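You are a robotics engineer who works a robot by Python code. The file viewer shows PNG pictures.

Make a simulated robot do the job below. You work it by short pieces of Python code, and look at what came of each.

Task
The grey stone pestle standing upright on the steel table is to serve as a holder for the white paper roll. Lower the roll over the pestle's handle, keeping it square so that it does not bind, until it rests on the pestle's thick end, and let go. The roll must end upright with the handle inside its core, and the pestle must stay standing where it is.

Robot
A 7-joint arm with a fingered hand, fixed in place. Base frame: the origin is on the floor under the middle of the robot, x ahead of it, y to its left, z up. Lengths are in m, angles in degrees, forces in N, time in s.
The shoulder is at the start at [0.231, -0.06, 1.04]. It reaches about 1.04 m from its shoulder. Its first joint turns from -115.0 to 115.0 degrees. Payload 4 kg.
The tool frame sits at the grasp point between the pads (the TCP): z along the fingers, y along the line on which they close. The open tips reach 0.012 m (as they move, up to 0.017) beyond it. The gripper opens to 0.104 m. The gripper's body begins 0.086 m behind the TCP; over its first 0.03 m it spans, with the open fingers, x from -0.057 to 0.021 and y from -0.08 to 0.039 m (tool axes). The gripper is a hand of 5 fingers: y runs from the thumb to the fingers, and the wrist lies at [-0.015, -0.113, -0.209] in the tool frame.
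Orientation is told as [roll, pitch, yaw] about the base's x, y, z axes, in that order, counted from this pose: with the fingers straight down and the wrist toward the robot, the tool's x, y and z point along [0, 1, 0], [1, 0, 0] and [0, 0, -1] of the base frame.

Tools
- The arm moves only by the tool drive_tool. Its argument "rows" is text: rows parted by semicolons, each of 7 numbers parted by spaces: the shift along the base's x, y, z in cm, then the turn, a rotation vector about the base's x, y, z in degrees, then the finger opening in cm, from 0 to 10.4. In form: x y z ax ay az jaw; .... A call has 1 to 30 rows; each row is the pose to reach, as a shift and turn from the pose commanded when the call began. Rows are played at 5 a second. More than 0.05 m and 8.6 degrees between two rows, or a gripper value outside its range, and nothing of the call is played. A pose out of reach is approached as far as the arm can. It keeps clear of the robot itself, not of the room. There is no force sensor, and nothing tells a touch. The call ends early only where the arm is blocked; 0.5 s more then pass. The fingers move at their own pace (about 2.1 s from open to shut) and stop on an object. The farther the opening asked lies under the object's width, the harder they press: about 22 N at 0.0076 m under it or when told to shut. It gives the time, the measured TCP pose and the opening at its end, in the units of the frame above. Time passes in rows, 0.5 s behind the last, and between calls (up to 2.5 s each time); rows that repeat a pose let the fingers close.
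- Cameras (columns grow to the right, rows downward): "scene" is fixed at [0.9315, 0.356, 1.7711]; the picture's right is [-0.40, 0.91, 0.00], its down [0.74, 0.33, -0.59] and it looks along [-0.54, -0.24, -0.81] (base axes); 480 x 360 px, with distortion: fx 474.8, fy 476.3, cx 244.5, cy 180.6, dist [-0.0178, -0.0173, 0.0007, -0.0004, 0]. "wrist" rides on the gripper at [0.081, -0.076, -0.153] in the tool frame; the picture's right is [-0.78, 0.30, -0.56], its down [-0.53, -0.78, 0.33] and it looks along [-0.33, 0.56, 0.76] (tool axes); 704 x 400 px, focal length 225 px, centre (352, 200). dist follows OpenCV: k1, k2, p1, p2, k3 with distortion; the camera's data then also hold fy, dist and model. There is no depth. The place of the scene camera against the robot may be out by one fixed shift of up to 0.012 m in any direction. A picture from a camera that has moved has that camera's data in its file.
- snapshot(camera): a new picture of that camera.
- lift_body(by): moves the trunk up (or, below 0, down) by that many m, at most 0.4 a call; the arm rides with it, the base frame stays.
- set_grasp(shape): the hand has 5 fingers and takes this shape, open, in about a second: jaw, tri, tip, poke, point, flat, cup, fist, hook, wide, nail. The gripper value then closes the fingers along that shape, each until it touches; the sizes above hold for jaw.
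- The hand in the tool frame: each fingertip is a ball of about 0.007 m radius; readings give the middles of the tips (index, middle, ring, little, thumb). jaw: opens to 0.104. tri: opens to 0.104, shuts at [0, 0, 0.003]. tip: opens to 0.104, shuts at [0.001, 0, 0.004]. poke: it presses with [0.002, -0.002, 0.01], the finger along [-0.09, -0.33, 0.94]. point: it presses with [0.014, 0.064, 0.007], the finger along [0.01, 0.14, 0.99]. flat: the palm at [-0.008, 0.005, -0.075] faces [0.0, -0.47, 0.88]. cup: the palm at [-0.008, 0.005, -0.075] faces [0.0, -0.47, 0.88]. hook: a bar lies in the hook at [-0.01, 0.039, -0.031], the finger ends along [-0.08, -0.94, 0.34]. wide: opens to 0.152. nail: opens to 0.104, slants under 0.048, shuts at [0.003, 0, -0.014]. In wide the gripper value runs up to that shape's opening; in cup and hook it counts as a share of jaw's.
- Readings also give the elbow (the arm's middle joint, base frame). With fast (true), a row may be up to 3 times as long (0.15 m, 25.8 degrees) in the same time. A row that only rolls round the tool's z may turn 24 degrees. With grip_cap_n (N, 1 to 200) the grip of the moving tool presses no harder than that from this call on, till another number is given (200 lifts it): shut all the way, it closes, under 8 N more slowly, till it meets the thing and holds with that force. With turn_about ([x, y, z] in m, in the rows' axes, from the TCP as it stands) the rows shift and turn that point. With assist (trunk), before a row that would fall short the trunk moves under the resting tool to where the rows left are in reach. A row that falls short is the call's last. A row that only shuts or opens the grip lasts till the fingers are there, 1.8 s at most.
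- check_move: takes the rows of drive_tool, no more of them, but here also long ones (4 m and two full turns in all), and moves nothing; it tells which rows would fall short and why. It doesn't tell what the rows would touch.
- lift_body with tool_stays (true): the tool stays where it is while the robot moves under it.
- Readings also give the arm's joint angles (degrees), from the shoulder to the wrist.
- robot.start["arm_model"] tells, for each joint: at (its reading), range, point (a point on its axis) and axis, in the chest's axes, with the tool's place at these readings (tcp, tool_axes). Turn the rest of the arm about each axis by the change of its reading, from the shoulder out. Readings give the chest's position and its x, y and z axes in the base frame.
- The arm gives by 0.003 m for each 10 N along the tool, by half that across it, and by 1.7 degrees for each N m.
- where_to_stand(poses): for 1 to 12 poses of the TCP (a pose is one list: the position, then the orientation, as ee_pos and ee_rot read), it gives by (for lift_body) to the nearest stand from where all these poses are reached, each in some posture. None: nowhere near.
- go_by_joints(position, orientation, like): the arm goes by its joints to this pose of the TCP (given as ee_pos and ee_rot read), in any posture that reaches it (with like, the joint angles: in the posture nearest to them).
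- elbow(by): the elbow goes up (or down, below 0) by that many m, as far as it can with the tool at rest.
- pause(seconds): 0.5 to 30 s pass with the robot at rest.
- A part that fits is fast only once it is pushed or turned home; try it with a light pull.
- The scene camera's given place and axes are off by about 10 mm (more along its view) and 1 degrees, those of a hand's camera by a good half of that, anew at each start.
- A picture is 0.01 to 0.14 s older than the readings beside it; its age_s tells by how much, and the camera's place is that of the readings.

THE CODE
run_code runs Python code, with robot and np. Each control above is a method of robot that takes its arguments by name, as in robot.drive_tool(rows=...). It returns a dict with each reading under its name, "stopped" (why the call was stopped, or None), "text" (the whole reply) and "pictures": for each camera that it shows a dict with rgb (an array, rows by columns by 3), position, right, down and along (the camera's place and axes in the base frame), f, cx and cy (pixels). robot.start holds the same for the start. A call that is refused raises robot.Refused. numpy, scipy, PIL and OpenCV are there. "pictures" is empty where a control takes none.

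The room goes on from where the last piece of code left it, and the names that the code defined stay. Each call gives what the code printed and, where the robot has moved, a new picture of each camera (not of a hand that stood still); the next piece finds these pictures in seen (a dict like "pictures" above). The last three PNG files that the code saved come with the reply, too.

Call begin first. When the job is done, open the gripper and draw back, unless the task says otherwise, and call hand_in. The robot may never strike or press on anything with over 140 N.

Request:
begin()

```text
The code runs in /workdir/runs/start0.
time_s: 0.0
ee_pos: [0.7377, 0.0224, 1.2606]
ee_rot: [0.1, -0.1, -0.1]
grip_width: 0.1039
shape: jaw
fingertips: [[0.0056, 0.0577, 0.0029], [-0.0118, 0.0586, 0.0036], [-0.0285, 0.0585, 0.0004], [-0.0427, 0.0567, -0.0187], [0.0007, -0.0591, 0.0025]]
joint angles: [-2.0, -2.8, 7.3, 98.0, -7.2, 48.4, 12.5]
elbow: [0.25, -0.0544, 1.4655]
trunk travel left (down, up): [-0.575, 0.335]
chest position: [0.2318, 0.0001, 1.0398]
chest axes: [[1.0, -0.0004, -0.0008], [0.0004, 1.0, 0.0001], [0.0008, -0.0001, 1.0]]
at 0 s; pictures: scene, wrist
```

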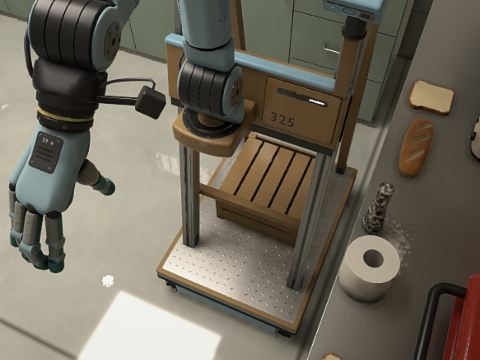

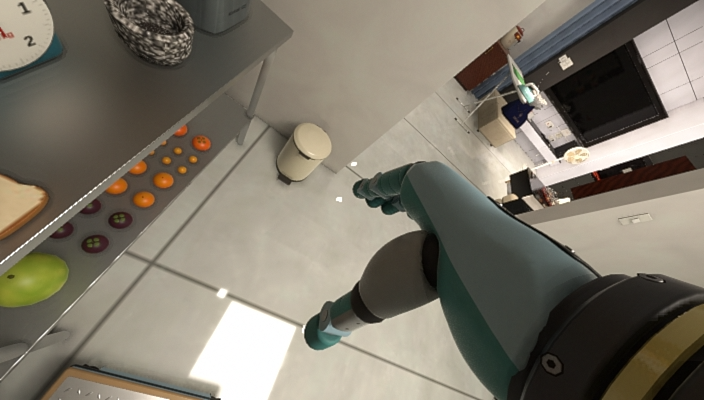

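```python
import cv2, json
from PIL import Image
s=robot.start
print(s.keys())
for k,v in s.items():
    if k not in('pictures',): print(k,v)
for k,p in s['pictures'].items():
    print(k,{a:b for a,b in p.items() if a!='rgb'})
im=s['pictures']['scene']['rgb']
Image.fromarray(im).resize((1440,1080),Image.LANCZOS).save('s.png')
Image.fromarray(im[160:320,310:440]).resize((910,1120),Image.BICUBIC).save('s2.png')
```

```text
dict_keys(['stopped', 'text', 'time_s', 'ee_pos', 'ee_rot', 'grip_width', 'shape', 'fingertips', 'joint angles', 'elbow', 'trunk travel left (down, up)', 'chest position', 'chest axes', 'pictures', 'arm_model'])
stopped None
text time_s: 0.0
ee_pos: [0.7377, 0.0224, 1.2606]
ee_rot: [0.1, -0.1, -0.1]
grip_width: 0.1039
shape: jaw
fingertips: [[0.0056, 0.0577, 0.0029], [-0.0118, 0.0586, 0.0036], [-0.0285, 0.0585, 0.0004], [-0.0427, 0.0567, -0.0187], [0.0007, -0.0591, 0.0025]]
joint angles: [-2.0, -2.8, 7.3, 98.0, -7.2, 48.4, 12.5]
elbow: [0.25, -0.0544, 1.4655]
trunk travel left (down, up): [-0.575, 0.335]
chest position: [0.2318, 0.0001, 1.0398]
chest axes: [[1.0, -0.0004, -0.0008], [0.0004, 1.0, 0.0001], [0.0008, -0.0001, 1.0]]
time_s 0.0
ee_pos [0.7377, 0.0224, 1.2606]
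ee_rot [0.1, -0.1, -0.1]
grip_width 0.1039
shape jaw
fingertips [[0.0056, 0.0577, 0.0029], [-0.0118, 0.0586, 0.0036], [-0.0285, 0.0585, 0.0004], [-0.0427, 0.0567, -0.0187], [0.0007, -0.0591, 0.0025]]
joint angles [-2.0, -2.8, 7.3, 98.0, -7.2, 48.4, 12.5]
elbow [0.25, -0.0544, 1.4655]
trunk travel left (down, up) [-0.575, 0.335]
chest position [0.2318, 0.0001, 1.0398]
chest axes [[1.0, -0.0004, -0.0008], [0.0004, 1.0, 0.0001], [0.0008, -0.0001, 1.0]]
arm_model {'at': [-2.05, -2.79, 7.35, 97.95, -7.18, 48.42, 12.52], 'range': [[-112.0, 112.0], [-18.0, 155.0], [-147.0, 147.0], [2.0, 147.0], [-164.0, 164.0], [-115.0, 115.0], [-172.0, 172.0]], 'point': [[-0.0008, -0.0599, -0.0994], [-0.0008, -0.0599, 0.0006], [-0.0071, -0.0601, 0.1276], [0.0177, -0.054, 0.426], [0.1394, -0.0337, 0.4551], [0.3907, 0.0077, 0.4322], [0.4329, 0.0076, 0.3763]], 'axis': [[0.0008, -0.0001, -1.0], [-0.0357, 0.9994, -0.0002], [-0.0494, -0.0016, 0.9988], [-0.1631, 0.9866, -0.0065], [0.9827, 0.1618, -0.0897], [-0.1727, 0.9762, -0.131], [0.6026, -0.0005, -0.7981]], 'slides': [False, False, False, False, False, False, False], 'tcp': [0.5044, 0.0226, 0.223], 'tool_axes': [[0.0003, 1.0, -0.0004], [1.0, -0.0003, 0.0009], [0.0009, -0.0004, -1.0]]}
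scene {'position': array([0.9315, 0.356 , 1.7711]), 'right': array([-0.4046,  0.9145,  0.    ]), 'down': array([ 0.7377,  0.3264, -0.591 ]), 'along': array([-0.5405, -0.2391, -0.8066]), 'f': 474.8, 'cx': 244.5, 'cy': 180.6, 'fy': 476.3, 'dist': array([-0.0178, -0.0173,  0.0007, -0.0004,  0.    ]), 'model': 'radial', 'age_s': 0.094}
wrist {'position': array([0.6619, 0.1041, 1.414 ]), 'right': array([ 0.2958, -0.7769,  0.5559]), 'down': array([-0.7783, -0.5333, -0.3313]), 'along': array([ 0.5537, -0.3347, -0.7625]), 'f': 225.0, 'cx': 352.0, 'cy': 200.0, 'age_s': 0.097}
at 0 s; pictures: s.png, s2.png
```

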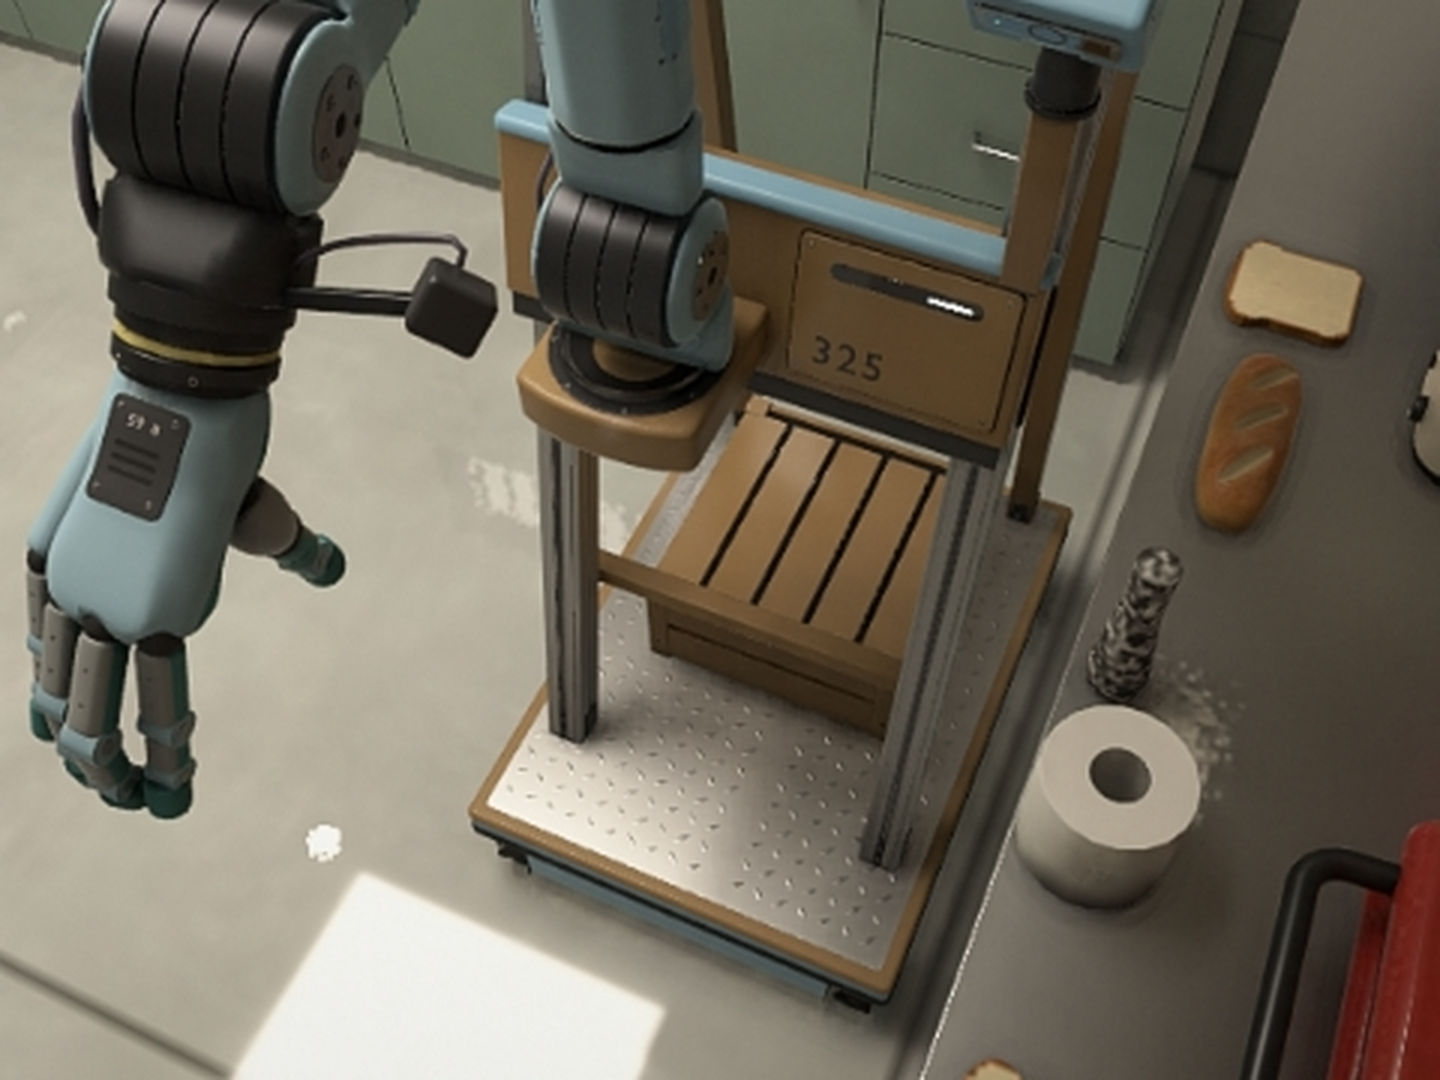

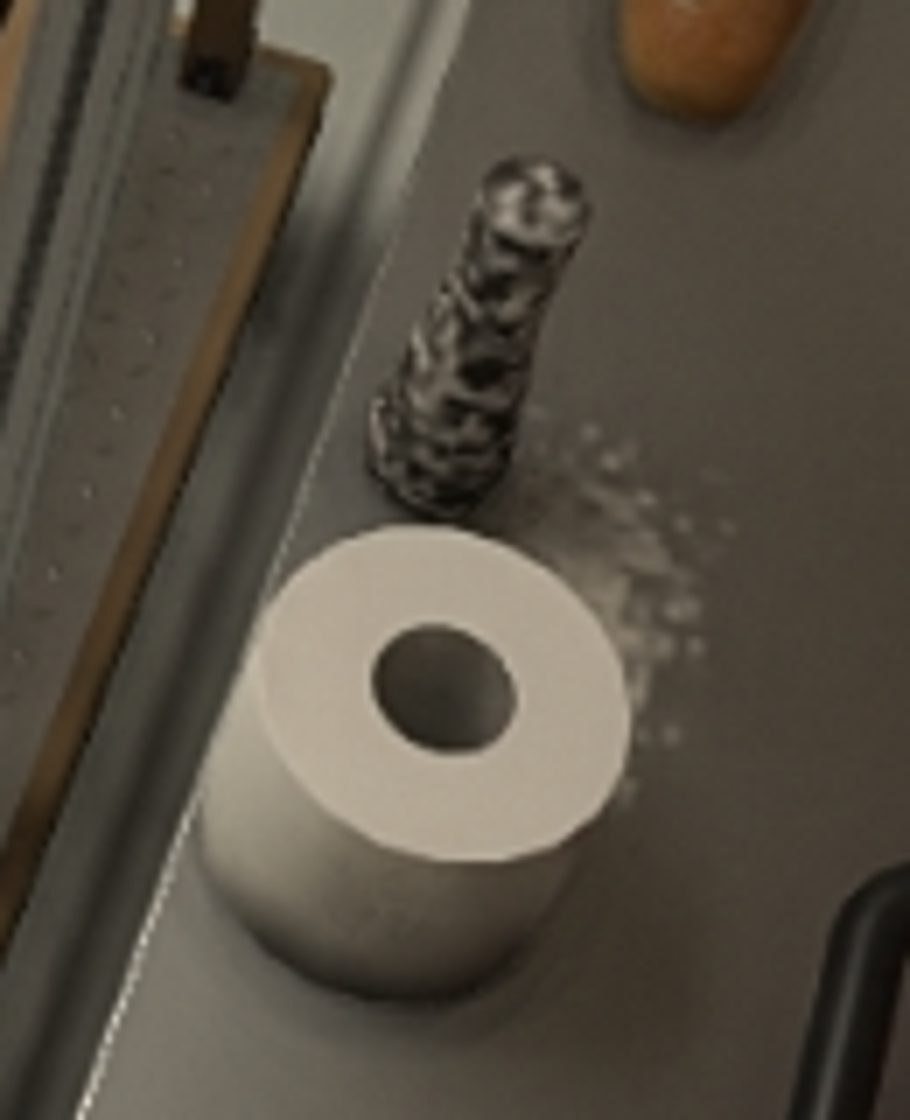

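```python
from scipy.spatial.transform import Rotation as Rot
R0=np.array([[0,1,0],[1,0,0],[0,0,-1.]]).T
def Rof(rpy): return Rot.from_euler('xyz',rpy,degrees=True).as_matrix()@R0
def rpyof(R): return Rot.from_matrix(R@R0.T).as_euler('xyz',degrees=True)
def Kof(p): return np.array([[p['f'],0,p['cx']],[0,p.get('fy',p['f']),p['cy']],[0,0,1.]])
def Cof(p): return np.array([p['right'],p['down'],p['along']]).T
def ray(p,u,v):
    d=np.array(p.get('dist',np.zeros(5)),float)
    n=cv2.undistortPoints(np.array([[[u,v]]],float),Kof(p),d)[0,0]
    r=Cof(p)@np.array([n[0],n[1],1]); return r/np.linalg.norm(r)
def hit(p,u,v,z):
    r=ray(p,u,v); o=np.array(p['position']); return o+r*(z-o[2])/r[2]
def proj(p,X):
    X=np.atleast_2d(X).astype(float); c=(X-np.array(p['position']))@Cof(p)
    d=np.array(p.get('dist',np.zeros(5)),float)
    return cv2.projectPoints(c,np.zeros(3),np.zeros(3),Kof(p),d)[0][:,0]
sc0=s['pictures']['scene']; w0=s['pictures']['wrist']
for z in (0.7,0.8,0.9,1.0):
    print(z,'rolltop',hit(sc0,373.4,258.3,z+0.1).round(3),'w',np.linalg.norm(hit(sc0,346.5,252,z+.1)-hit(sc0,400,264,z+.1)).round(3),'pestle base',hit(sc0,373,224,z).round(3),'edge',hit(sc0,308,358,z).round(3),hit(sc0,432,1,z).round(3),'bread',hit(sc0,330,356,z).round(3),hit(w0,20,200,z).round(3))
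```

```text
0.7 rolltop [0.362 0.424 0.8  ] w 0.121 pestle base [0.206 0.404 0.7  ] edge [0.599 0.362 0.7  ] [-0.876  0.358  0.7  ] bread [0.575 0.405 0.7  ] [0.715 0.47  0.7  ]
0.8 rolltop [0.42  0.417 0.9  ] w 0.108 pestle base [0.274 0.4   0.8  ] edge [0.63  0.361 0.8  ] [-0.708  0.357  0.8  ] bread [0.608 0.4   0.8  ] [0.707 0.419 0.8  ]
0.9 rolltop [0.479 0.41  1.   ] w 0.096 pestle base [0.341 0.395 0.9  ] edge [0.661 0.361 0.9  ] [-0.539  0.357  0.9  ] bread [0.641 0.396 0.9  ] [0.7   0.368 0.9  ]
1.0 rolltop [0.538 0.403 1.1  ] w 0.084 pestle base [0.409 0.391 1.   ] edge [0.692 0.36  1.   ] [-0.37   0.357  1.   ] bread [0.675 0.391 1.   ] [0.693 0.316 1.   ]
at 0 s; pictures: none, as the robot has not moved
```

```python
cmd={'p':np.array(s['ee_pos']),'R':Rof([0,0,0]),'g':10.4}
last=s
views=[]
def rows_to(p,R,g=None,step=0.03,astep=6,hold=0,p0=None,Ra=None):
    p0=cmd['p'] if p0 is None else p0; Ra=cmd['R'] if Ra is None else Ra
    g=cmd['g'] if g is None else g
    dp=np.array(p)-p0; rv=Rot.from_matrix(R@Ra.T).as_rotvec(degrees=True)
    n=max(1,int(np.ceil(max(np.linalg.norm(dp)/step,np.linalg.norm(rv)/astep)-1e-9)))
    return dp,rv,n,g
def fmt(rows): return '; '.join(' '.join('%.3f'%x for x in r) for r in rows)
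def show(r):
    print('t',r['time_s'],'pos',r['ee_pos'],'rot',r['ee_rot'],'w',r['grip_width'],'J',r['joint angles'],'elb',r['elbow'],'chest',r['chest position'],'stop',r['stopped'])
def move(p=None,R=None,g=None,step=0.03,astep=6,hold=0,**kw):
    global last
    p=cmd['p'].copy() if p is None else np.array(p,float); R=cmd['R'] if R is None else R
    dp,rv,n,g=rows_to(p,R,g,step,astep)
    done=0
    while done<n:
        m=min(30-hold,n-done)
        rows=[list(dp*100*(i+1)/n)+list(rv*(i+1)/n)+[g] for i in range(m)]
        if done+m==n: rows+= [rows[-1]]*hold
        r=robot.drive_tool(rows=fmt(rows),**kw); last=r
        cmd['p']=cmd['p']+dp*m/n; cmd['R']=Rot.from_rotvec(rv*m/n,degrees=True).as_matrix()@cmd['R']; cmd['g']=g
        done+=m
        if r['stopped']:
            print('STOPPED',r['text']); cmd['p']=np.array(r['ee_pos']); cmd['R']=Rof(r['ee_rot']); break
    show(r); return r
def check(p,R):
    dp,rv,n,g=rows_to(p,R)
    print(robot.check_move(rows=fmt([list(dp*100)+list(rv)+[g]]))['text'])
check([0.47,0.33,1.22],Rof([0,0,90]))
```

```text
every row is in reach
fingertips at the last pose, as now bent (base frame): [[0.462, 0.388, 1.218], [0.479, 0.389, 1.217], [0.496, 0.389, 1.221], [0.511, 0.387, 1.24], [0.468, 0.271, 1.219]]
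at 0 s; pictures: scene, wrist
```

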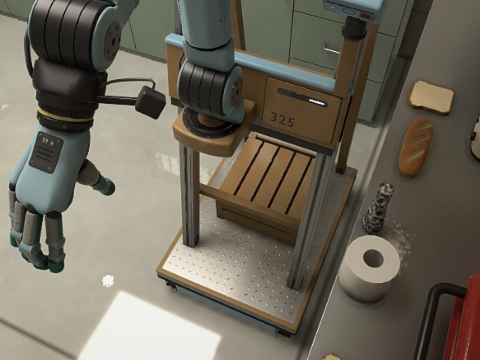

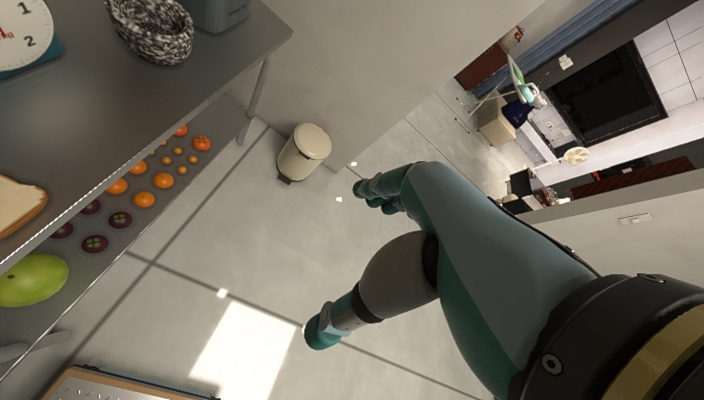

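```python
r=move([0.50,0.33,1.22],Rof([0,0,90]))
def snap(name=None,both=False):
    r=robot.snapshot(camera='wrist'); p=r['pictures']['wrist']
    d={'w':p,'r':{k:v for k,v in r.items() if k!='pictures'},'last':{k:v for k,v in last.items() if k!='pictures'}}
    r2=robot.snapshot(camera='scene'); d['s']=r2['pictures']['scene']
    views.append(d); print('view',len(views)-1); return d
v=snap(); print(v['r'])
Image.fromarray(v['w']['rgb']).resize((1408,800),Image.BICUBIC).save('w.png')
```

```text
t 4.3 pos [0.4978, 0.3298, 1.2209] rot [-0.1, 0.1, 89.8] w 0.1039 J [-29.9, -3.2, 14.0, 104.3, 32.4, 55.6, -58.9] elb [0.2383, -0.0453, 1.4674] chest [0.2317, 0.0004, 1.0399] stop None
view 0
{'stopped': None, 'text': 'taken', 'taken': ''}
at 4 s; pictures: scene, wrist, w.png
```

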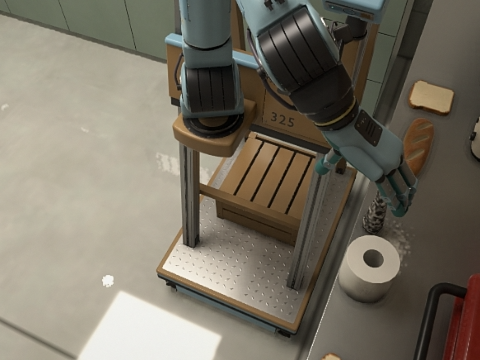

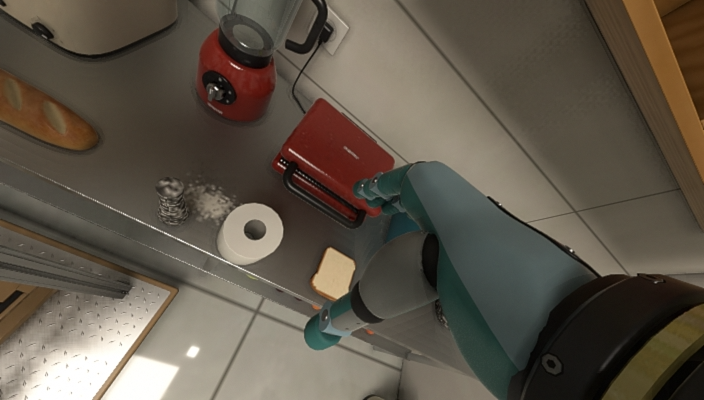

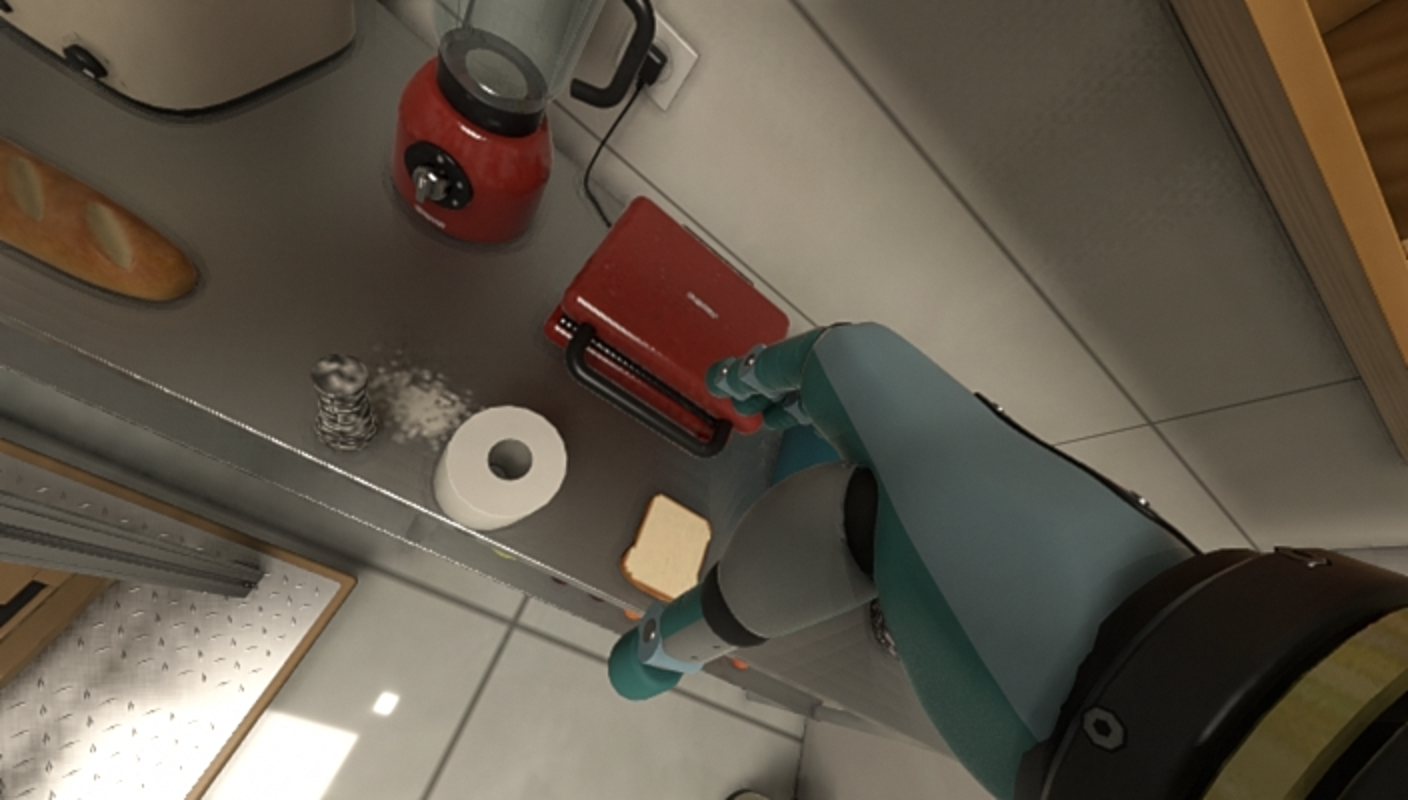

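```python
def tri(obs):
    A=np.zeros((3,3));b=np.zeros(3)
    for p,u,v in obs:
        r=ray(p,u,v);M=np.eye(3)-np.outer(r,r);A+=M;b+=M@np.array(p['position'])
    X=np.linalg.solve(A,b)
    return X.round(4),[(proj(p,X)[0]-[u,v]).round(1) for p,u,v in obs]
w=views[0]['w']; print({a:b for a,b in w.items() if a!='rgb'})
print('roll',tri([(sc0,373.1,257.9),(w,254.7,229)]))
print('pestle top',tri([(sc0,385.7,188.5),(w,169.5,187)]))
print('bread tip',tri([(sc0,407,176.5),(w,96,143)]))
for u,v in [(0,159),(150,232),(280,293)]:
    print([hit(w,u,v,z).round(3) for z in (0.8,0.85,0.9)])
```

```text
{'position': array([0.4164, 0.2533, 1.3745]), 'right': array([0.7777, 0.293 , 0.5562]), 'down': array([ 0.5311, -0.7795, -0.3322]), 'along': array([ 0.3361,  0.5537, -0.7618]), 'f': 225.0, 'cx': 352.0, 'cy': 200.0, 'age_s': 0.112}
roll (array([0.4419, 0.4037, 0.9286]), [array([-5.8,  0.4]), array([ 1.3, -5.8])])
pestle top (array([0.3007, 0.3856, 0.9686]), [array([-4.9,  1.1]), array([ 1.1, -6.5])])
bread tip (array([0.1208, 0.4367, 0.8169]), [array([-2.4,  1. ]), array([-0.2, -3.4])])
[array([0.059, 0.34 , 0.8  ]), array([0.09 , 0.333, 0.85 ]), array([0.121, 0.325, 0.9  ])]
[array([0.291, 0.332, 0.8  ]), array([0.302, 0.325, 0.85 ]), array([0.312, 0.319, 0.9  ])]
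[array([0.58 , 0.327, 0.8  ]), array([0.566, 0.32 , 0.85 ]), array([0.552, 0.314, 0.9  ])]
at 4 s; pictures: none, as the robot has not moved
```

```python
def Rside(a,pitch=0):
    a=np.radians(a); z=np.array([-np.sin(a),np.cos(a),0]); x=np.array([0,0,1.]); y=np.cross(z,x)
    return Rot.from_rotvec(-y*pitch,degrees=True).as_matrix()@np.array([x,y,z]).T
print(Rside(45,20)[:,2])
for a in (0,20,35,50,65,80):
    R=Rside(a); o=list(rpyof(R))
    P=[[0.44,0.40,0.89]+o,[0.44,0.40,1.08]+o,[0.30,0.39,1.08]+o,[0.30,0.39,0.92]+o]
    print(a,np.round(o,1),robot.where_to_stand(poses=[[float(x) for x in q] for q in P])['text'])
for a in (35,50,65):
    print(a); check([0.5,0.3,1.1],Rside(a))
```

```text
[-0.66446302  0.66446302 -0.34202014]
0 [90.  0.  0.] by: None
20 [90.  0. 20.] by: 0.3
35 [90.  0. 35.] by: 0.3
50 [90.  0. 50.] by: 0.2
65 [90.  0. 65.] by: 0.0
80 [90.  0. 80.] by: 0.0
35
every row is in reach
fingertips at the last pose, as now bent (base frame): [[0.544, 0.336, 1.107], [0.545, 0.337, 1.09], [0.547, 0.334, 1.073], [0.556, 0.317, 1.058], [0.449, 0.268, 1.101]]
50
every row is in reach
fingertips at the last pose, as now bent (base frame): [[0.533, 0.346, 1.107], [0.533, 0.348, 1.09], [0.536, 0.345, 1.073], [0.55, 0.331, 1.058], [0.459, 0.256, 1.101]]
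65
every row is in reach
fingertips at the last pose, as now bent (base frame): [[0.52, 0.354, 1.107], [0.52, 0.355, 1.09], [0.523, 0.353, 1.073], [0.54, 0.344, 1.058], [0.472, 0.247, 1.101]]
at 4 s; pictures: scene, wrist
```

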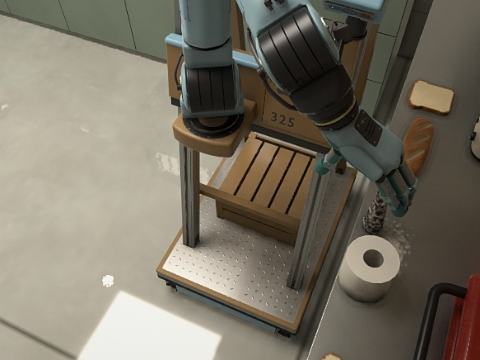

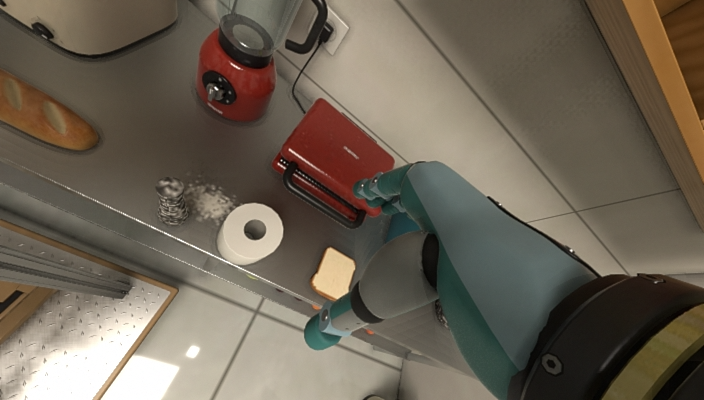

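```python
def sheet(ids,name='sheet.png',key='w',cols=2):
    ims=[views[i][key]['rgb'] for i in ids]
    while len(ims)%cols: ims.append(np.zeros_like(ims[0]))
    Image.fromarray(np.vstack([np.hstack(ims[i:i+cols]) for i in range(0,len(ims),cols)])).save(name)
for p,o in [([0.42,0.33,1.12],[0,0,90]),([0.42,0.40,1.10],[0,0,120]),([0.45,0.42,1.10],[0,0,150]),([0.52,0.42,1.10],[15,0,150])]:
    check(p,Rof(o))
```

```text
every row is in reach
fingertips at the last pose, as now bent (base frame): [[0.412, 0.388, 1.118], [0.429, 0.389, 1.117], [0.446, 0.389, 1.121], [0.461, 0.387, 1.14], [0.418, 0.271, 1.119]]
every row is in reach
fingertips at the last pose, as now bent (base frame): [[0.384, 0.447, 1.098], [0.399, 0.457, 1.097], [0.413, 0.465, 1.101], [0.427, 0.471, 1.12], [0.448, 0.349, 1.099]]
every row is in reach
fingertips at the last pose, as now bent (base frame): [[0.395, 0.444, 1.098], [0.403, 0.459, 1.097], [0.411, 0.474, 1.101], [0.421, 0.486, 1.12], [0.5, 0.39, 1.099]]
every row is in reach
fingertips at the last pose, as now bent (base frame): [[0.465, 0.443, 1.1], [0.472, 0.458, 1.095], [0.481, 0.473, 1.094], [0.492, 0.489, 1.109], [0.569, 0.39, 1.1]]
at 4 s; pictures: scene, wrist
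```

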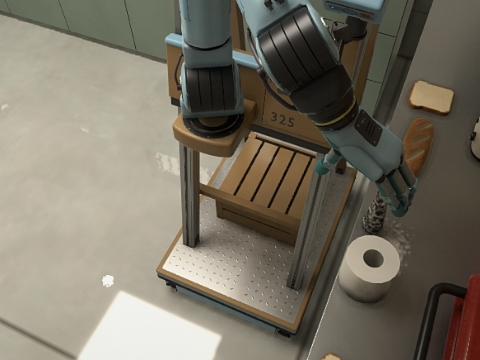

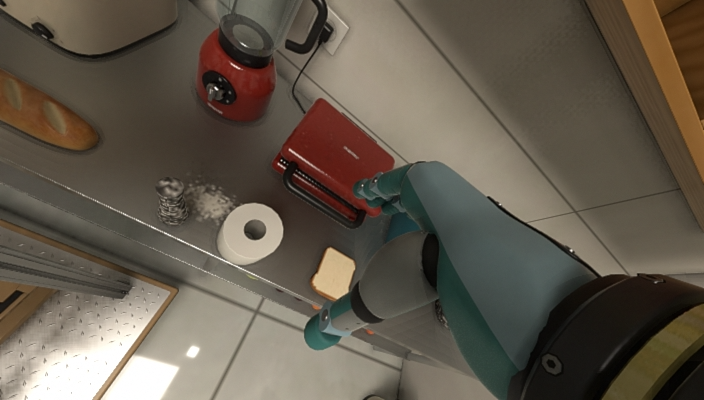

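```python
def settle():
    global last
    last=robot.pause(seconds=0.6); return last
for p,o in [([0.45,0.33,1.10],[0,0,90]),([0.44,0.40,1.08],[0,0,120]),([0.44,0.42,1.08],[0,0,150]),([0.52,0.42,1.08],[15,0,150])]:
    r=move(p,Rof(o))
    if r['stopped']: break
    settle(); snap()
sheet([1,2,3,4])
```

```text
t 5.9 pos [0.4483, 0.3291, 1.1018] rot [-0.2, 0.1, 89.8] w 0.1039 J [-33.0, -3.5, 16.4, 123.5, 41.3, 37.4, -68.7] elb [0.2358, -0.0418, 1.4657] chest [0.2317, 0.0004, 1.0399] stop None
view 1
t 8.0 pos [0.4386, 0.399, 1.0799] rot [0.0, 0.0, 119.8] w 0.1039 J [-35.7, 11.1, 20.0, 110.3, 40.0, 49.6, -89.1] elb [0.3202, 0.0199, 1.4491] chest [0.2318, 0.0006, 1.0399] stop None
view 2
t 10.2 pos [0.4383, 0.4201, 1.0799] rot [0.1, 0.1, 149.8] w 0.1039 J [-35.8, 21.4, 24.1, 96.8, 30.8, 67.7, -104.3] elb [0.3732, 0.0634, 1.4173] chest [0.2305, -0.0004, 1.0402] stop None
view 3
t 12.1 pos [0.5179, 0.4202, 1.0818] rot [15.2, -0.1, 150.1] w 0.1039 J [-37.3, 35.5, 19.2, 75.3, 24.6, 88.8, -94.6] elb [0.4422, 0.1197, 1.3624] chest [0.2328, 0.0012, 1.0397] stop None
view 4
at 13 s; pictures: scene, wrist, sheet.png
```

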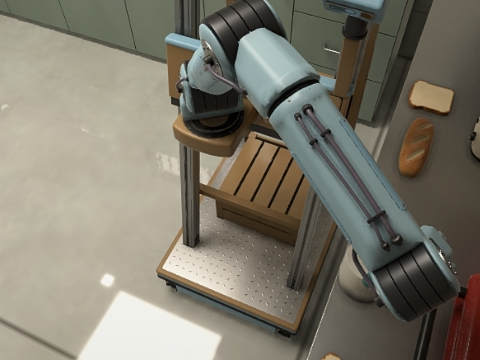

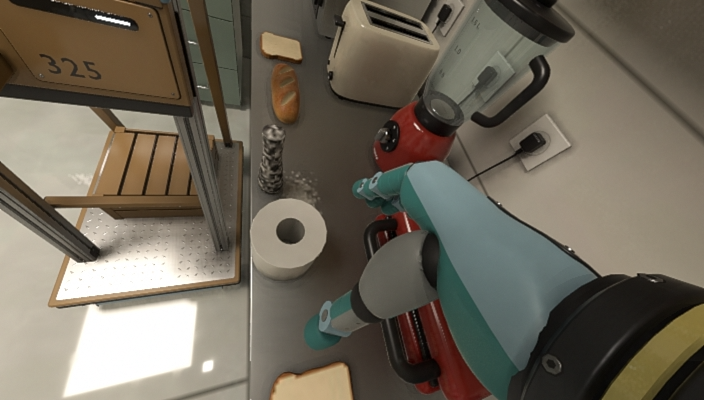

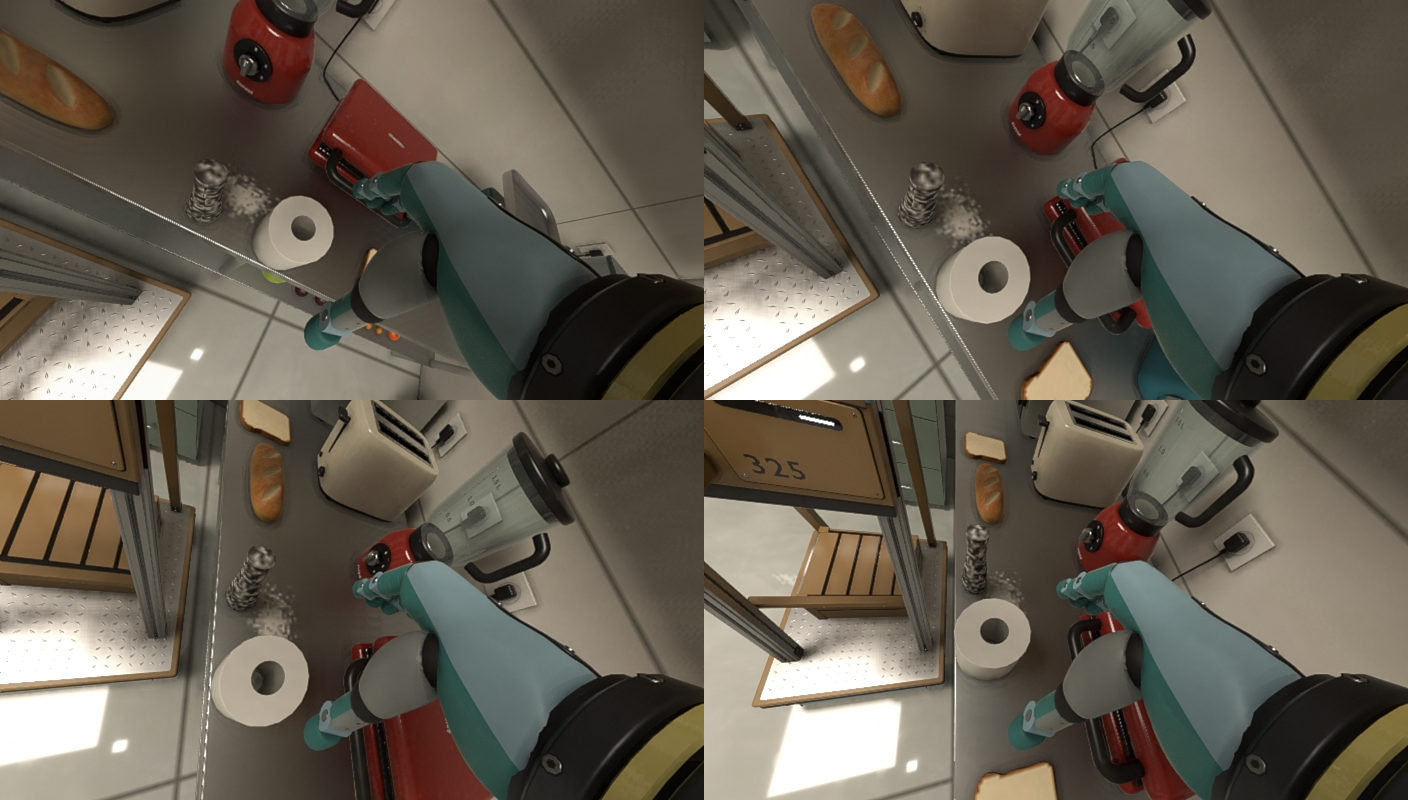

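```python
am=s['arm_model']
from scipy.optimize import least_squares
def fk(q,chest=None):
    chest=np.array(last['chest position']) if chest is None else chest
    R=np.eye(3);t=np.zeros(3);pts=[]
    for i in range(7):
        a=np.array(am['axis'][i]);a=a/np.linalg.norm(a);pt=np.array(am['point'][i])
        pts.append(R@pt+t+chest)
        Ri=Rot.from_rotvec(a*np.radians(q[i]-am['at'][i])).as_matrix()
        t=R@(pt-Ri@pt)+t;R=R@Ri
    return R@np.array(am['tcp'])+t+chest,R@np.array(am['tool_axes']).T,np.array(pts)
print(fk(last['joint angles'])[0],last['ee_pos'])
lo=np.array(am['range'])[:,0];hi=np.array(am['range'])[:,1]
def ik(p,R,q0,chest=None):
    def f(q):
        a,b,_=fk(q,chest); return np.r_[(a-p)*1000,Rot.from_matrix(b@R.T).as_rotvec(degrees=True)*3,(q-q0)*0.003]
    o=least_squares(f,np.clip(q0,lo+1,hi-1),bounds=(lo,hi)); return o.x,np.abs(o.fun[:6]).max()
def sim(path,q=None,chest=None):
    q=np.array(last['joint angles']) if q is None else q; p0=cmd['p'];Ra=cmd['R']
    for p,R in path:
        p=np.array(p);rv=Rot.from_matrix(R@Ra.T).as_rotvec()
        for t in np.linspace(0,1,9)[1:]:
            q,e=ik(p0+(p-p0)*t,Rot.from_rotvec(rv*t).as_matrix()@Ra,q,chest)
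        pts=fk(q,chest)[2]; print(p,q.round(0),round(e,2),'elbow',pts[3].round(2),'wrist',pts[5].round(2)); p0=p;Ra=R
for a in (60,70,80):
    print(a);R=Rside(a)
    sim([([0.55,0.35,1.12],R),([0.55,0.35,0.89],R),([0.44,0.40,0.89],R),([0.44,0.40,1.07],R),([0.30,0.39,1.07],R),([0.30,0.39,0.91],R)])
```

```text
[0.51893531 0.42076041 1.08179903] [0.5179, 0.4204, 1.0819]
60
[0.55 0.35 1.12] [-12.  30.  16. 116.  88.  82. -55.] 0.0 elbow [0.47 0.   1.39] wrist [0.67 0.15 1.1 ]
[0.55 0.35 0.89] [-15.  58.  12. 112.  86.  80. -79.] 0.0 elbow [0.6  0.05 1.23] wrist [0.67 0.15 0.87]
[0.44 0.4  0.89] [-21.  57.  18. 124.  99.  75. -92.] 0.0 elbow [0.58 0.09 1.24] wrist [0.56 0.2  0.87]
[0.44 0.4  1.07] [-18.  32.  23. 129. 100.  74. -71.] 0.0 elbow [0.47 0.04 1.38] wrist [0.56 0.2  1.05]
[0.3  0.39 1.07] [-26.  26.  29. 146. 118.  74. -86.] 0.0 elbow [0.42 0.05 1.41] wrist [0.42 0.19 1.05]
[0.3  0.39 0.91] [ -31.   55.   21.  141.  115.   79. -110.] 0.0 elbow [0.54 0.14 1.25] wrist [0.42 0.19 0.89]
70
[0.55 0.35 1.12] [-14.  34.  15. 109.  80.  87. -51.] 0.0 elbow [0.49 0.02 1.37] wrist [0.71 0.17 1.1 ]
[0.55 0.35 0.89] [-17.  60.  12. 105.  77.  83. -72.] 0.0 elbow [0.6  0.06 1.22] wrist [0.71 0.17 0.87]
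[0.44 0.4  0.89] [-23.  58.  17. 117.  87.  76. -83.] 0.0 elbow [0.58 0.1  1.23] wrist [0.6  0.22 0.87]
[0.44 0.4  1.07] [-20.  34.  21. 122.  89.  77. -65.] 0.0 elbow [0.48 0.05 1.37] wrist [0.6  0.22 1.05]
[0.3  0.39 1.07] [-26.  28.  27. 140. 104.  74. -79.] 0.0 elbow [0.43 0.06 1.4 ] wrist [0.46 0.21 1.05]
[0.3  0.39 0.91] [ -30.   54.   21.  135.  103.   75. -101.] 0.0 elbow [0.54 0.14 1.26] wrist [0.46 0.21 0.89]
80
[0.55 0.35 1.12] [-17.  38.  15. 101.  73.  94. -47.] 0.0 elbow [0.51 0.03 1.35] wrist [0.74 0.2  1.1 ]
[0.55 0.35 0.89] [-19.  62.  12.  97.  69.  88. -66.] 0.0 elbow [0.6  0.08 1.2 ] wrist [0.74 0.2  0.87]
[0.44 0.4  0.89] [-25.  59.  16. 109.  77.  78. -75.] 0.0 elbow [0.58 0.11 1.22] wrist [0.63 0.25 0.87]
[0.44 0.4  1.07] [-22.  37.  20. 114.  80.  82. -59.] 0.0 elbow [0.49 0.06 1.35] wrist [0.63 0.25 1.05]
[0.3  0.39 1.07] [-28.  30.  26. 133.  93.  76. -72.] 0.0 elbow [0.44 0.07 1.39] wrist [0.49 0.24 1.05]
[0.3  0.39 0.91] [-31.  54.  20. 129.  91.  74. -92.] 0.0 elbow [0.54 0.14 1.26] wrist [0.49 0.24 0.89]
at 13 s; pictures: none, as the robot has not moved
```

```python
r=move([0.56,0.35,1.12],Rside(70,35))
settle();snap()
r=move([0.50,0.36,1.08],Rside(70,20))
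settle();snap()
sheet([5,6])
```

```text
t 16.3 pos [0.5591, 0.3493, 1.1209] rot [55.0, 0.0, 69.9] w 0.1039 J [-19.9, 21.4, 9.9, 105.2, 65.3, 70.8, -54.7] elb [0.4092, 0.0102, 1.4207] chest [0.2311, 0.0005, 1.0398] stop None
view 5
t 18.0 pos [0.4996, 0.36, 1.0819] rot [70.2, 0.3, 69.9] w 0.1039 J [-18.9, 25.6, 14.0, 116.0, 75.9, 73.0, -60.9] elb [0.4346, 0.0186, 1.4047] chest [0.2311, 0.0005, 1.0398] stop None
view 6
at 19 s; pictures: scene, wrist, sheet.png
```

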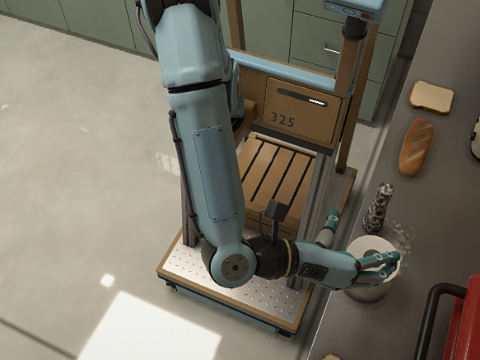

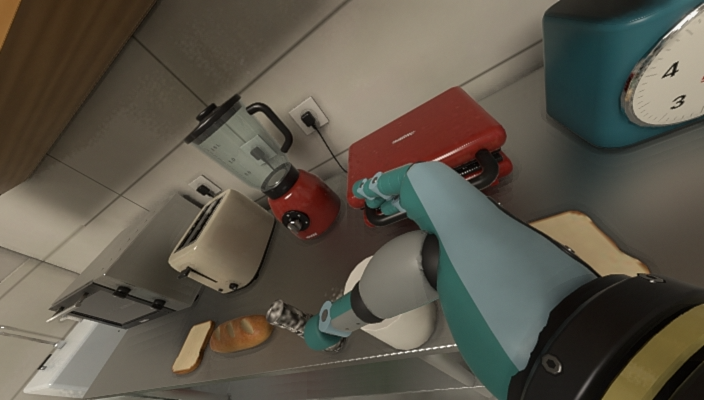

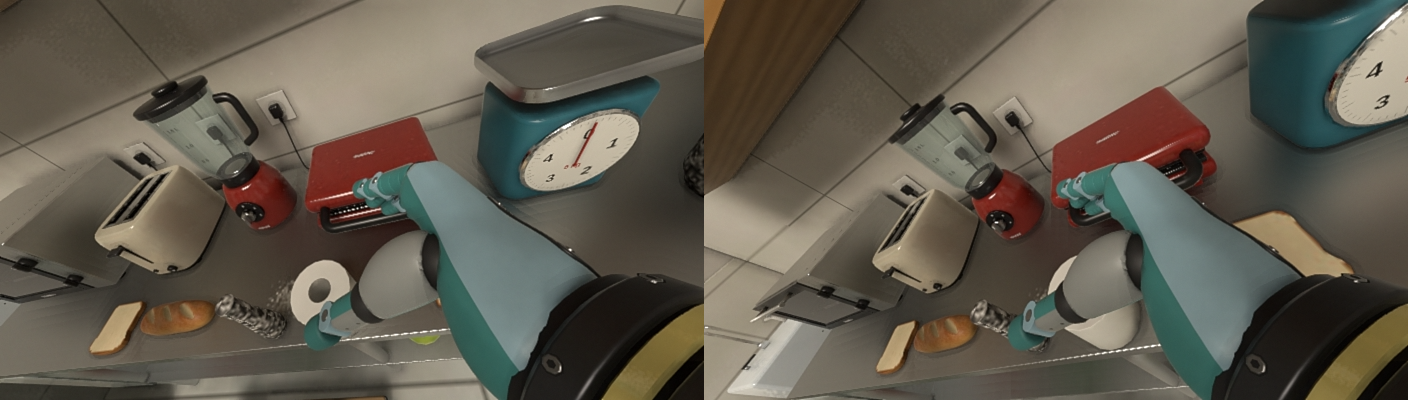

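```python
def handmask():
    m=np.full((400,704),255,np.uint8)
    cv2.fillPoly(m,[np.array([(345,180),(410,152),(445,155),(500,190),(580,240),(610,268),(704,270),(704,400),(480,400),(430,325),(380,330),(325,358),(295,345),(298,315),(345,285),(365,245),(385,225),(350,205)])],0)
    return m
sift=cv2.SIFT_create(contrastThreshold=0.015)
def feats(v,mask):
    g=cv2.cvtColor(v['w']['rgb'],cv2.COLOR_RGB2GRAY); g=cv2.resize(g,None,fx=2,fy=2,interpolation=cv2.INTER_CUBIC)
    k,d=sift.detectAndCompute(g,cv2.resize(mask,None,fx=2,fy=2,interpolation=cv2.INTER_NEAREST))
    uv=(np.array([x.pt for x in k])-0.25+0.5)/2-0.5
    d=np.sqrt(d/d.sum(1,keepdims=True)); return uv,d.astype(np.float32)
hm=handmask()
for v in views: v['f']=feats(v,hm); print(len(v['f'][0]),end=' ')
def rays(p,uv):
    r=np.c_[(uv[:,0]-p['cx'])/p['f'],(uv[:,1]-p['cy'])/p['f'],np.ones(len(uv))]; return r/np.linalg.norm(r,axis=1,keepdims=True)
def match(i,j):
    a,b=views[i],views[j]
    ms=cv2.BFMatcher().knnMatch(a['f'][1],b['f'][1],k=2)
    ms=[(m.queryIdx,m.trainIdx) for m,n in ms if m.distance<0.8*n.distance]
    if not ms: return np.zeros((0,2),int)
    ms=np.array(ms)
    ra=rays(a['w'],a['f'][0][ms[:,0]])@Cof(a['w']).T; rb=rays(b['w'],b['f'][0][ms[:,1]])@Cof(b['w']).T
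    t=b['w']['position']-a['w']['position']; n=np.cross(t,ra); n/=np.linalg.norm(n,axis=1,keepdims=True)
    e=np.abs((n*rb).sum(1))*225
    return ms[e<10]
M={}
for i in range(len(views)):
    for j in range(i+1,len(views)):
        M[i,j]=match(i,j)
print({k:len(x) for k,x in M.items()})
for v in views:
    w=v['w'];l=v['last'];R=Rof(l['ee_rot']); print((R.T@(w['position']-l['ee_pos'])).round(4),(R.T@Cof(w)).T.round(4).ravel())
```

```text
2670 2480 2540 2369 2713 2381 1944 {(0, 1): 377, (0, 2): 285, (0, 3): 124, (0, 4): 58, (0, 5): 58, (0, 6): 43, (1, 2): 255, (1, 3): 81, (1, 4): 36, (1, 5): 37, (1, 6): 39, (2, 3): 241, (2, 4): 89, (2, 5): 81, (2, 6): 61, (3, 4): 233, (3, 5): 196, (3, 6): 127, (4, 5): 203, (4, 6): 82, (5, 6): 334}
[ 0.0809 -0.0771 -0.1536] [-0.7776  0.2947 -0.5554 -0.5332 -0.7771  0.3345 -0.3328  0.5562  0.7614]
[ 0.0817 -0.0752 -0.1532] [-0.7772  0.2955 -0.5555 -0.5338 -0.7771  0.3335 -0.3331  0.5557  0.7617]
[ 0.0799 -0.0756 -0.1548] [-0.7765  0.2969 -0.5557 -0.5344 -0.7776  0.3314 -0.3338  0.5544  0.7624]
[ 0.0809 -0.0768 -0.1533] [-0.7751  0.2967 -0.5578 -0.5369 -0.7745  0.3342 -0.333   0.5586  0.7597]
[ 0.0815 -0.0775 -0.1514] [-0.7746  0.2944 -0.5597 -0.5345 -0.7776  0.3308 -0.3379  0.5555  0.7597]
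[ 0.0831 -0.075  -0.1535] [-0.7778  0.2956 -0.5547 -0.5324 -0.7787  0.3317 -0.3338  0.5533  0.7631]
[ 0.0825 -0.0775 -0.1516] [-0.7741  0.297  -0.5589 -0.5367 -0.7761  0.331  -0.3355  0.5563  0.7602]
at 19 s; pictures: none, as the robot has not moved
```

```python
from scipy.sparse import lil_matrix
tc0=np.mean([Rof(v['last']['ee_rot']).T@(v['w']['position']-v['last']['ee_pos']) for v in views],0)
Rc0=Rot.from_matrix([Rof(v['last']['ee_rot']).T@Cof(v['w']) for v in views]).mean().as_matrix()
tc0=np.array([0.081,-0.076,-0.153]); print(Rc0.T)
def toolpose(v):
    # mean of the reading and of the pose implied by the picture's data
    Ra=Rof(v['last']['ee_rot']);pa=np.array(v['last']['ee_pos'])
    Rb=Rot.from_matrix(Cof(v['w'])).as_matrix()@Rc0.T
    R=Rot.from_matrix([Ra,Rb]).mean().as_matrix()
    pb=v['w']['position']-Rb@tc0
    return (pa+pb)/2,R
def tracks(M):
    par={}
    def find(a):
        while par.setdefault(a,a)!=a: a=par[a]
        return a
    for (i,j),ms in M.items():
        for a,b in ms: par[find((i,a))]=find((j,b))
    T={}
    for k in list(par): T.setdefault(find(k),[]).append(k)
    return [t for t in T.values() if len(set(i for i,_ in t))==len(t)]
cal={'x':np.zeros(10),'d':{}}
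def campose(v,x,d):
    p,R=toolpose(v) if 'tp' not in v else v['tp']
    R=Rot.from_rotvec(d[3:]).as_matrix()@R; p=p+d[:3]
    return p+R@(tc0+x[:3]),R@Rc0@Rot.from_rotvec(x[3:6]).as_matrix()
def prj(c,x):
    n=c[:,:2]/c[:,2:]; r2=(n**2).sum(1,keepdims=True)
    return n*(1+x[7]*r2)*(225+x[6])+[352+x[8],200+x[9]]
def bundle(M,ids,free_intr=True):
    for v in views: v['tp']=toolpose(v)
    T=tracks(M); x=cal['x'].copy(); D=np.array([cal['d'].get(i,np.zeros(6)) for i in ids])
    for it,thr in enumerate((8,2.0,1.0)):
        cams={i:campose(views[i],x,D[k]) for k,i in enumerate(ids)}
        X=[];oi=[];op=[];ouv=[]
        for t in T:
            A=np.zeros((3,3));b=np.zeros(3);rs=[]
            for i,a in t:
                uv=views[i]['f'][0][a]; n=(uv-[352+x[8],200+x[9]])/(225+x[6]); n=n/(1+x[7]*(n@n)); r=cams[i][1]@np.r_[n,1];r/=np.linalg.norm(r);rs.append(r)
                Mx=np.eye(3)-np.outer(r,r);A+=Mx;b+=Mx@cams[i][0]
            rs=np.array(rs)
            if (rs@rs.T).min()>np.cos(np.radians(2)): continue
            P=np.linalg.solve(A,b); ok=True
            for i,a in t:
                c=(P-cams[i][0])@cams[i][1]
                if c[2]<0.08 or np.linalg.norm(prj(c[None],x)[0]-views[i]['f'][0][a])>thr: ok=False
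            if not ok: continue
            for i,a in t: oi.append(ids.index(i));op.append(len(X));ouv.append(views[i]['f'][0][a])
            X.append(P)
        X=np.array(X);oi=np.array(oi);op=np.array(op);ouv=np.array(ouv);nv=len(ids);nc=10+6*nv
        sx=np.array([.006]*3+[np.radians(.7)]*3+([2,.01,1,1] if free_intr else [1e-3,1e-6,1,1])); sd=np.array([.0007]*3+[np.radians(.12)]*3)
        def res(c,X):
            x=c[:10];D=c[10:].reshape(-1,6); cs=[campose(views[i],x,D[k]) for k,i in enumerate(ids)]
            O=np.array([a for a,b in cs])[oi];Rr=np.array([b for a,b in cs])[oi]
            return (prj(np.einsum('ni,nij->nj',X[op]-O,Rr),x)-ouv)
        c=np.r_[x,D.ravel()];sp=np.r_[sx,np.tile(sd,nv)]
        for gn in range(6):
            e=res(c,X); sig=0.3; wgt=1/(1+(e**2).sum(1)/(max(0.4,thr/4))**2)/sig**2
            Jc=np.stack([(res(c+np.eye(nc)[k]*1e-6,X)-e)/1e-6 for k in range(nc)],2)
            Jx=np.stack([(res(c,X+np.eye(3)[k]*1e-6)-e)/1e-6 for k in range(3)],2)
            H=np.einsum('n,nia,nib->ab',wgt,Jc,Jc,optimize=True)+np.diag(1/sp**2); g=np.einsum('n,nia,ni->a',wgt,Jc,e)+c/sp**2
            V=np.zeros((len(X),3,3));W=np.zeros((len(X),nc,3));gx=np.zeros((len(X),3))
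            np.add.at(V,op,np.einsum('n,nia,nib->nab',wgt,Jx,Jx));np.add.at(W,op,np.einsum('n,nia,nib->nab',wgt,Jc,Jx));np.add.at(gx,op,np.einsum('n,nia,ni->na',wgt,Jx,e))
            Vi=np.linalg.inv(V+np.eye(3)*1);WV=W@Vi
            S=H-np.einsum('nab,ncb->ac',WV,W,optimize=True);gs=g-np.einsum('nab,nb->a',WV,gx)
            dc=-np.linalg.solve(S,gs);X=X-np.einsum('nab,nb->na',Vi,gx+np.einsum('nab,a->nb',W,dc));c=c+dc
        x=c[:10];D=c[10:].reshape(-1,6); e=res(c,X)
        print(len(X),len(oi),'med',np.median(np.linalg.norm(e,axis=1)).round(3),'t',(x[:3]*1000).round(1),'r',np.degrees(x[3:6]).round(2),x[6:].round(4))
    sd_=np.sqrt(np.diag(np.linalg.inv(S)));print('sd',(sd_[:3]*1000).round(2),np.degrees(sd_[3:6]).round(2),sd_[6:10].round(4))
    print(np.c_[D[:,:3]*1000,np.degrees(D[:,3:])].round(2))
    cal['x']=x;cal['d']={i:D[k] for k,i in enumerate(ids)};cal['X']=X
bundle(M,list(range(7)))
```

```text
[[-0.77617468  0.29582466 -0.55681293]
 [-0.53461048 -0.77696674  0.33243695]
 [-0.33428208  0.55570717  0.76121287]]
1077 2770 med 0.224 t [-1.3  5.5 -1.1] r [ 0.27  0.03 -0.54] [ 7.282e-01 -7.000e-04 -7.242e-01 -7.910e-01]
970 2492 med 0.157 t [-1.6  5.5 -0.7] r [ 0.26  0.07 -0.48] [ 2.558e-01 -3.000e-04 -5.952e-01 -7.074e-01]
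862 2196 med 0.13 t [-1.5  5.4 -0.7] r [ 0.25  0.07 -0.43] [ 1.145e-01 -1.000e-04 -6.051e-01 -6.599e-01]
sd [0.69 0.8  1.25] [0.08 0.08 0.13] [0.3785 0.0007 0.1636 0.1848]
[[ 0.15  0.41  0.12  0.01 -0.02  0.03]
 [ 0.34  0.18 -0.16  0.03  0.01  0.  ]
 [-1.07  0.26  0.46 -0.03  0.03 -0.01]
 [ 0.59  0.02  0.08 -0.06  0.01 -0.  ]
 [ 0.08 -0.33 -0.42  0.05 -0.04 -0.03]
 [ 0.22 -0.15 -0.28  0.03  0.01 -0.01]
 [-0.31 -0.39  0.19 -0.01 -0.03  0.03]]
at 19 s; pictures: none, as the robot has not moved
```

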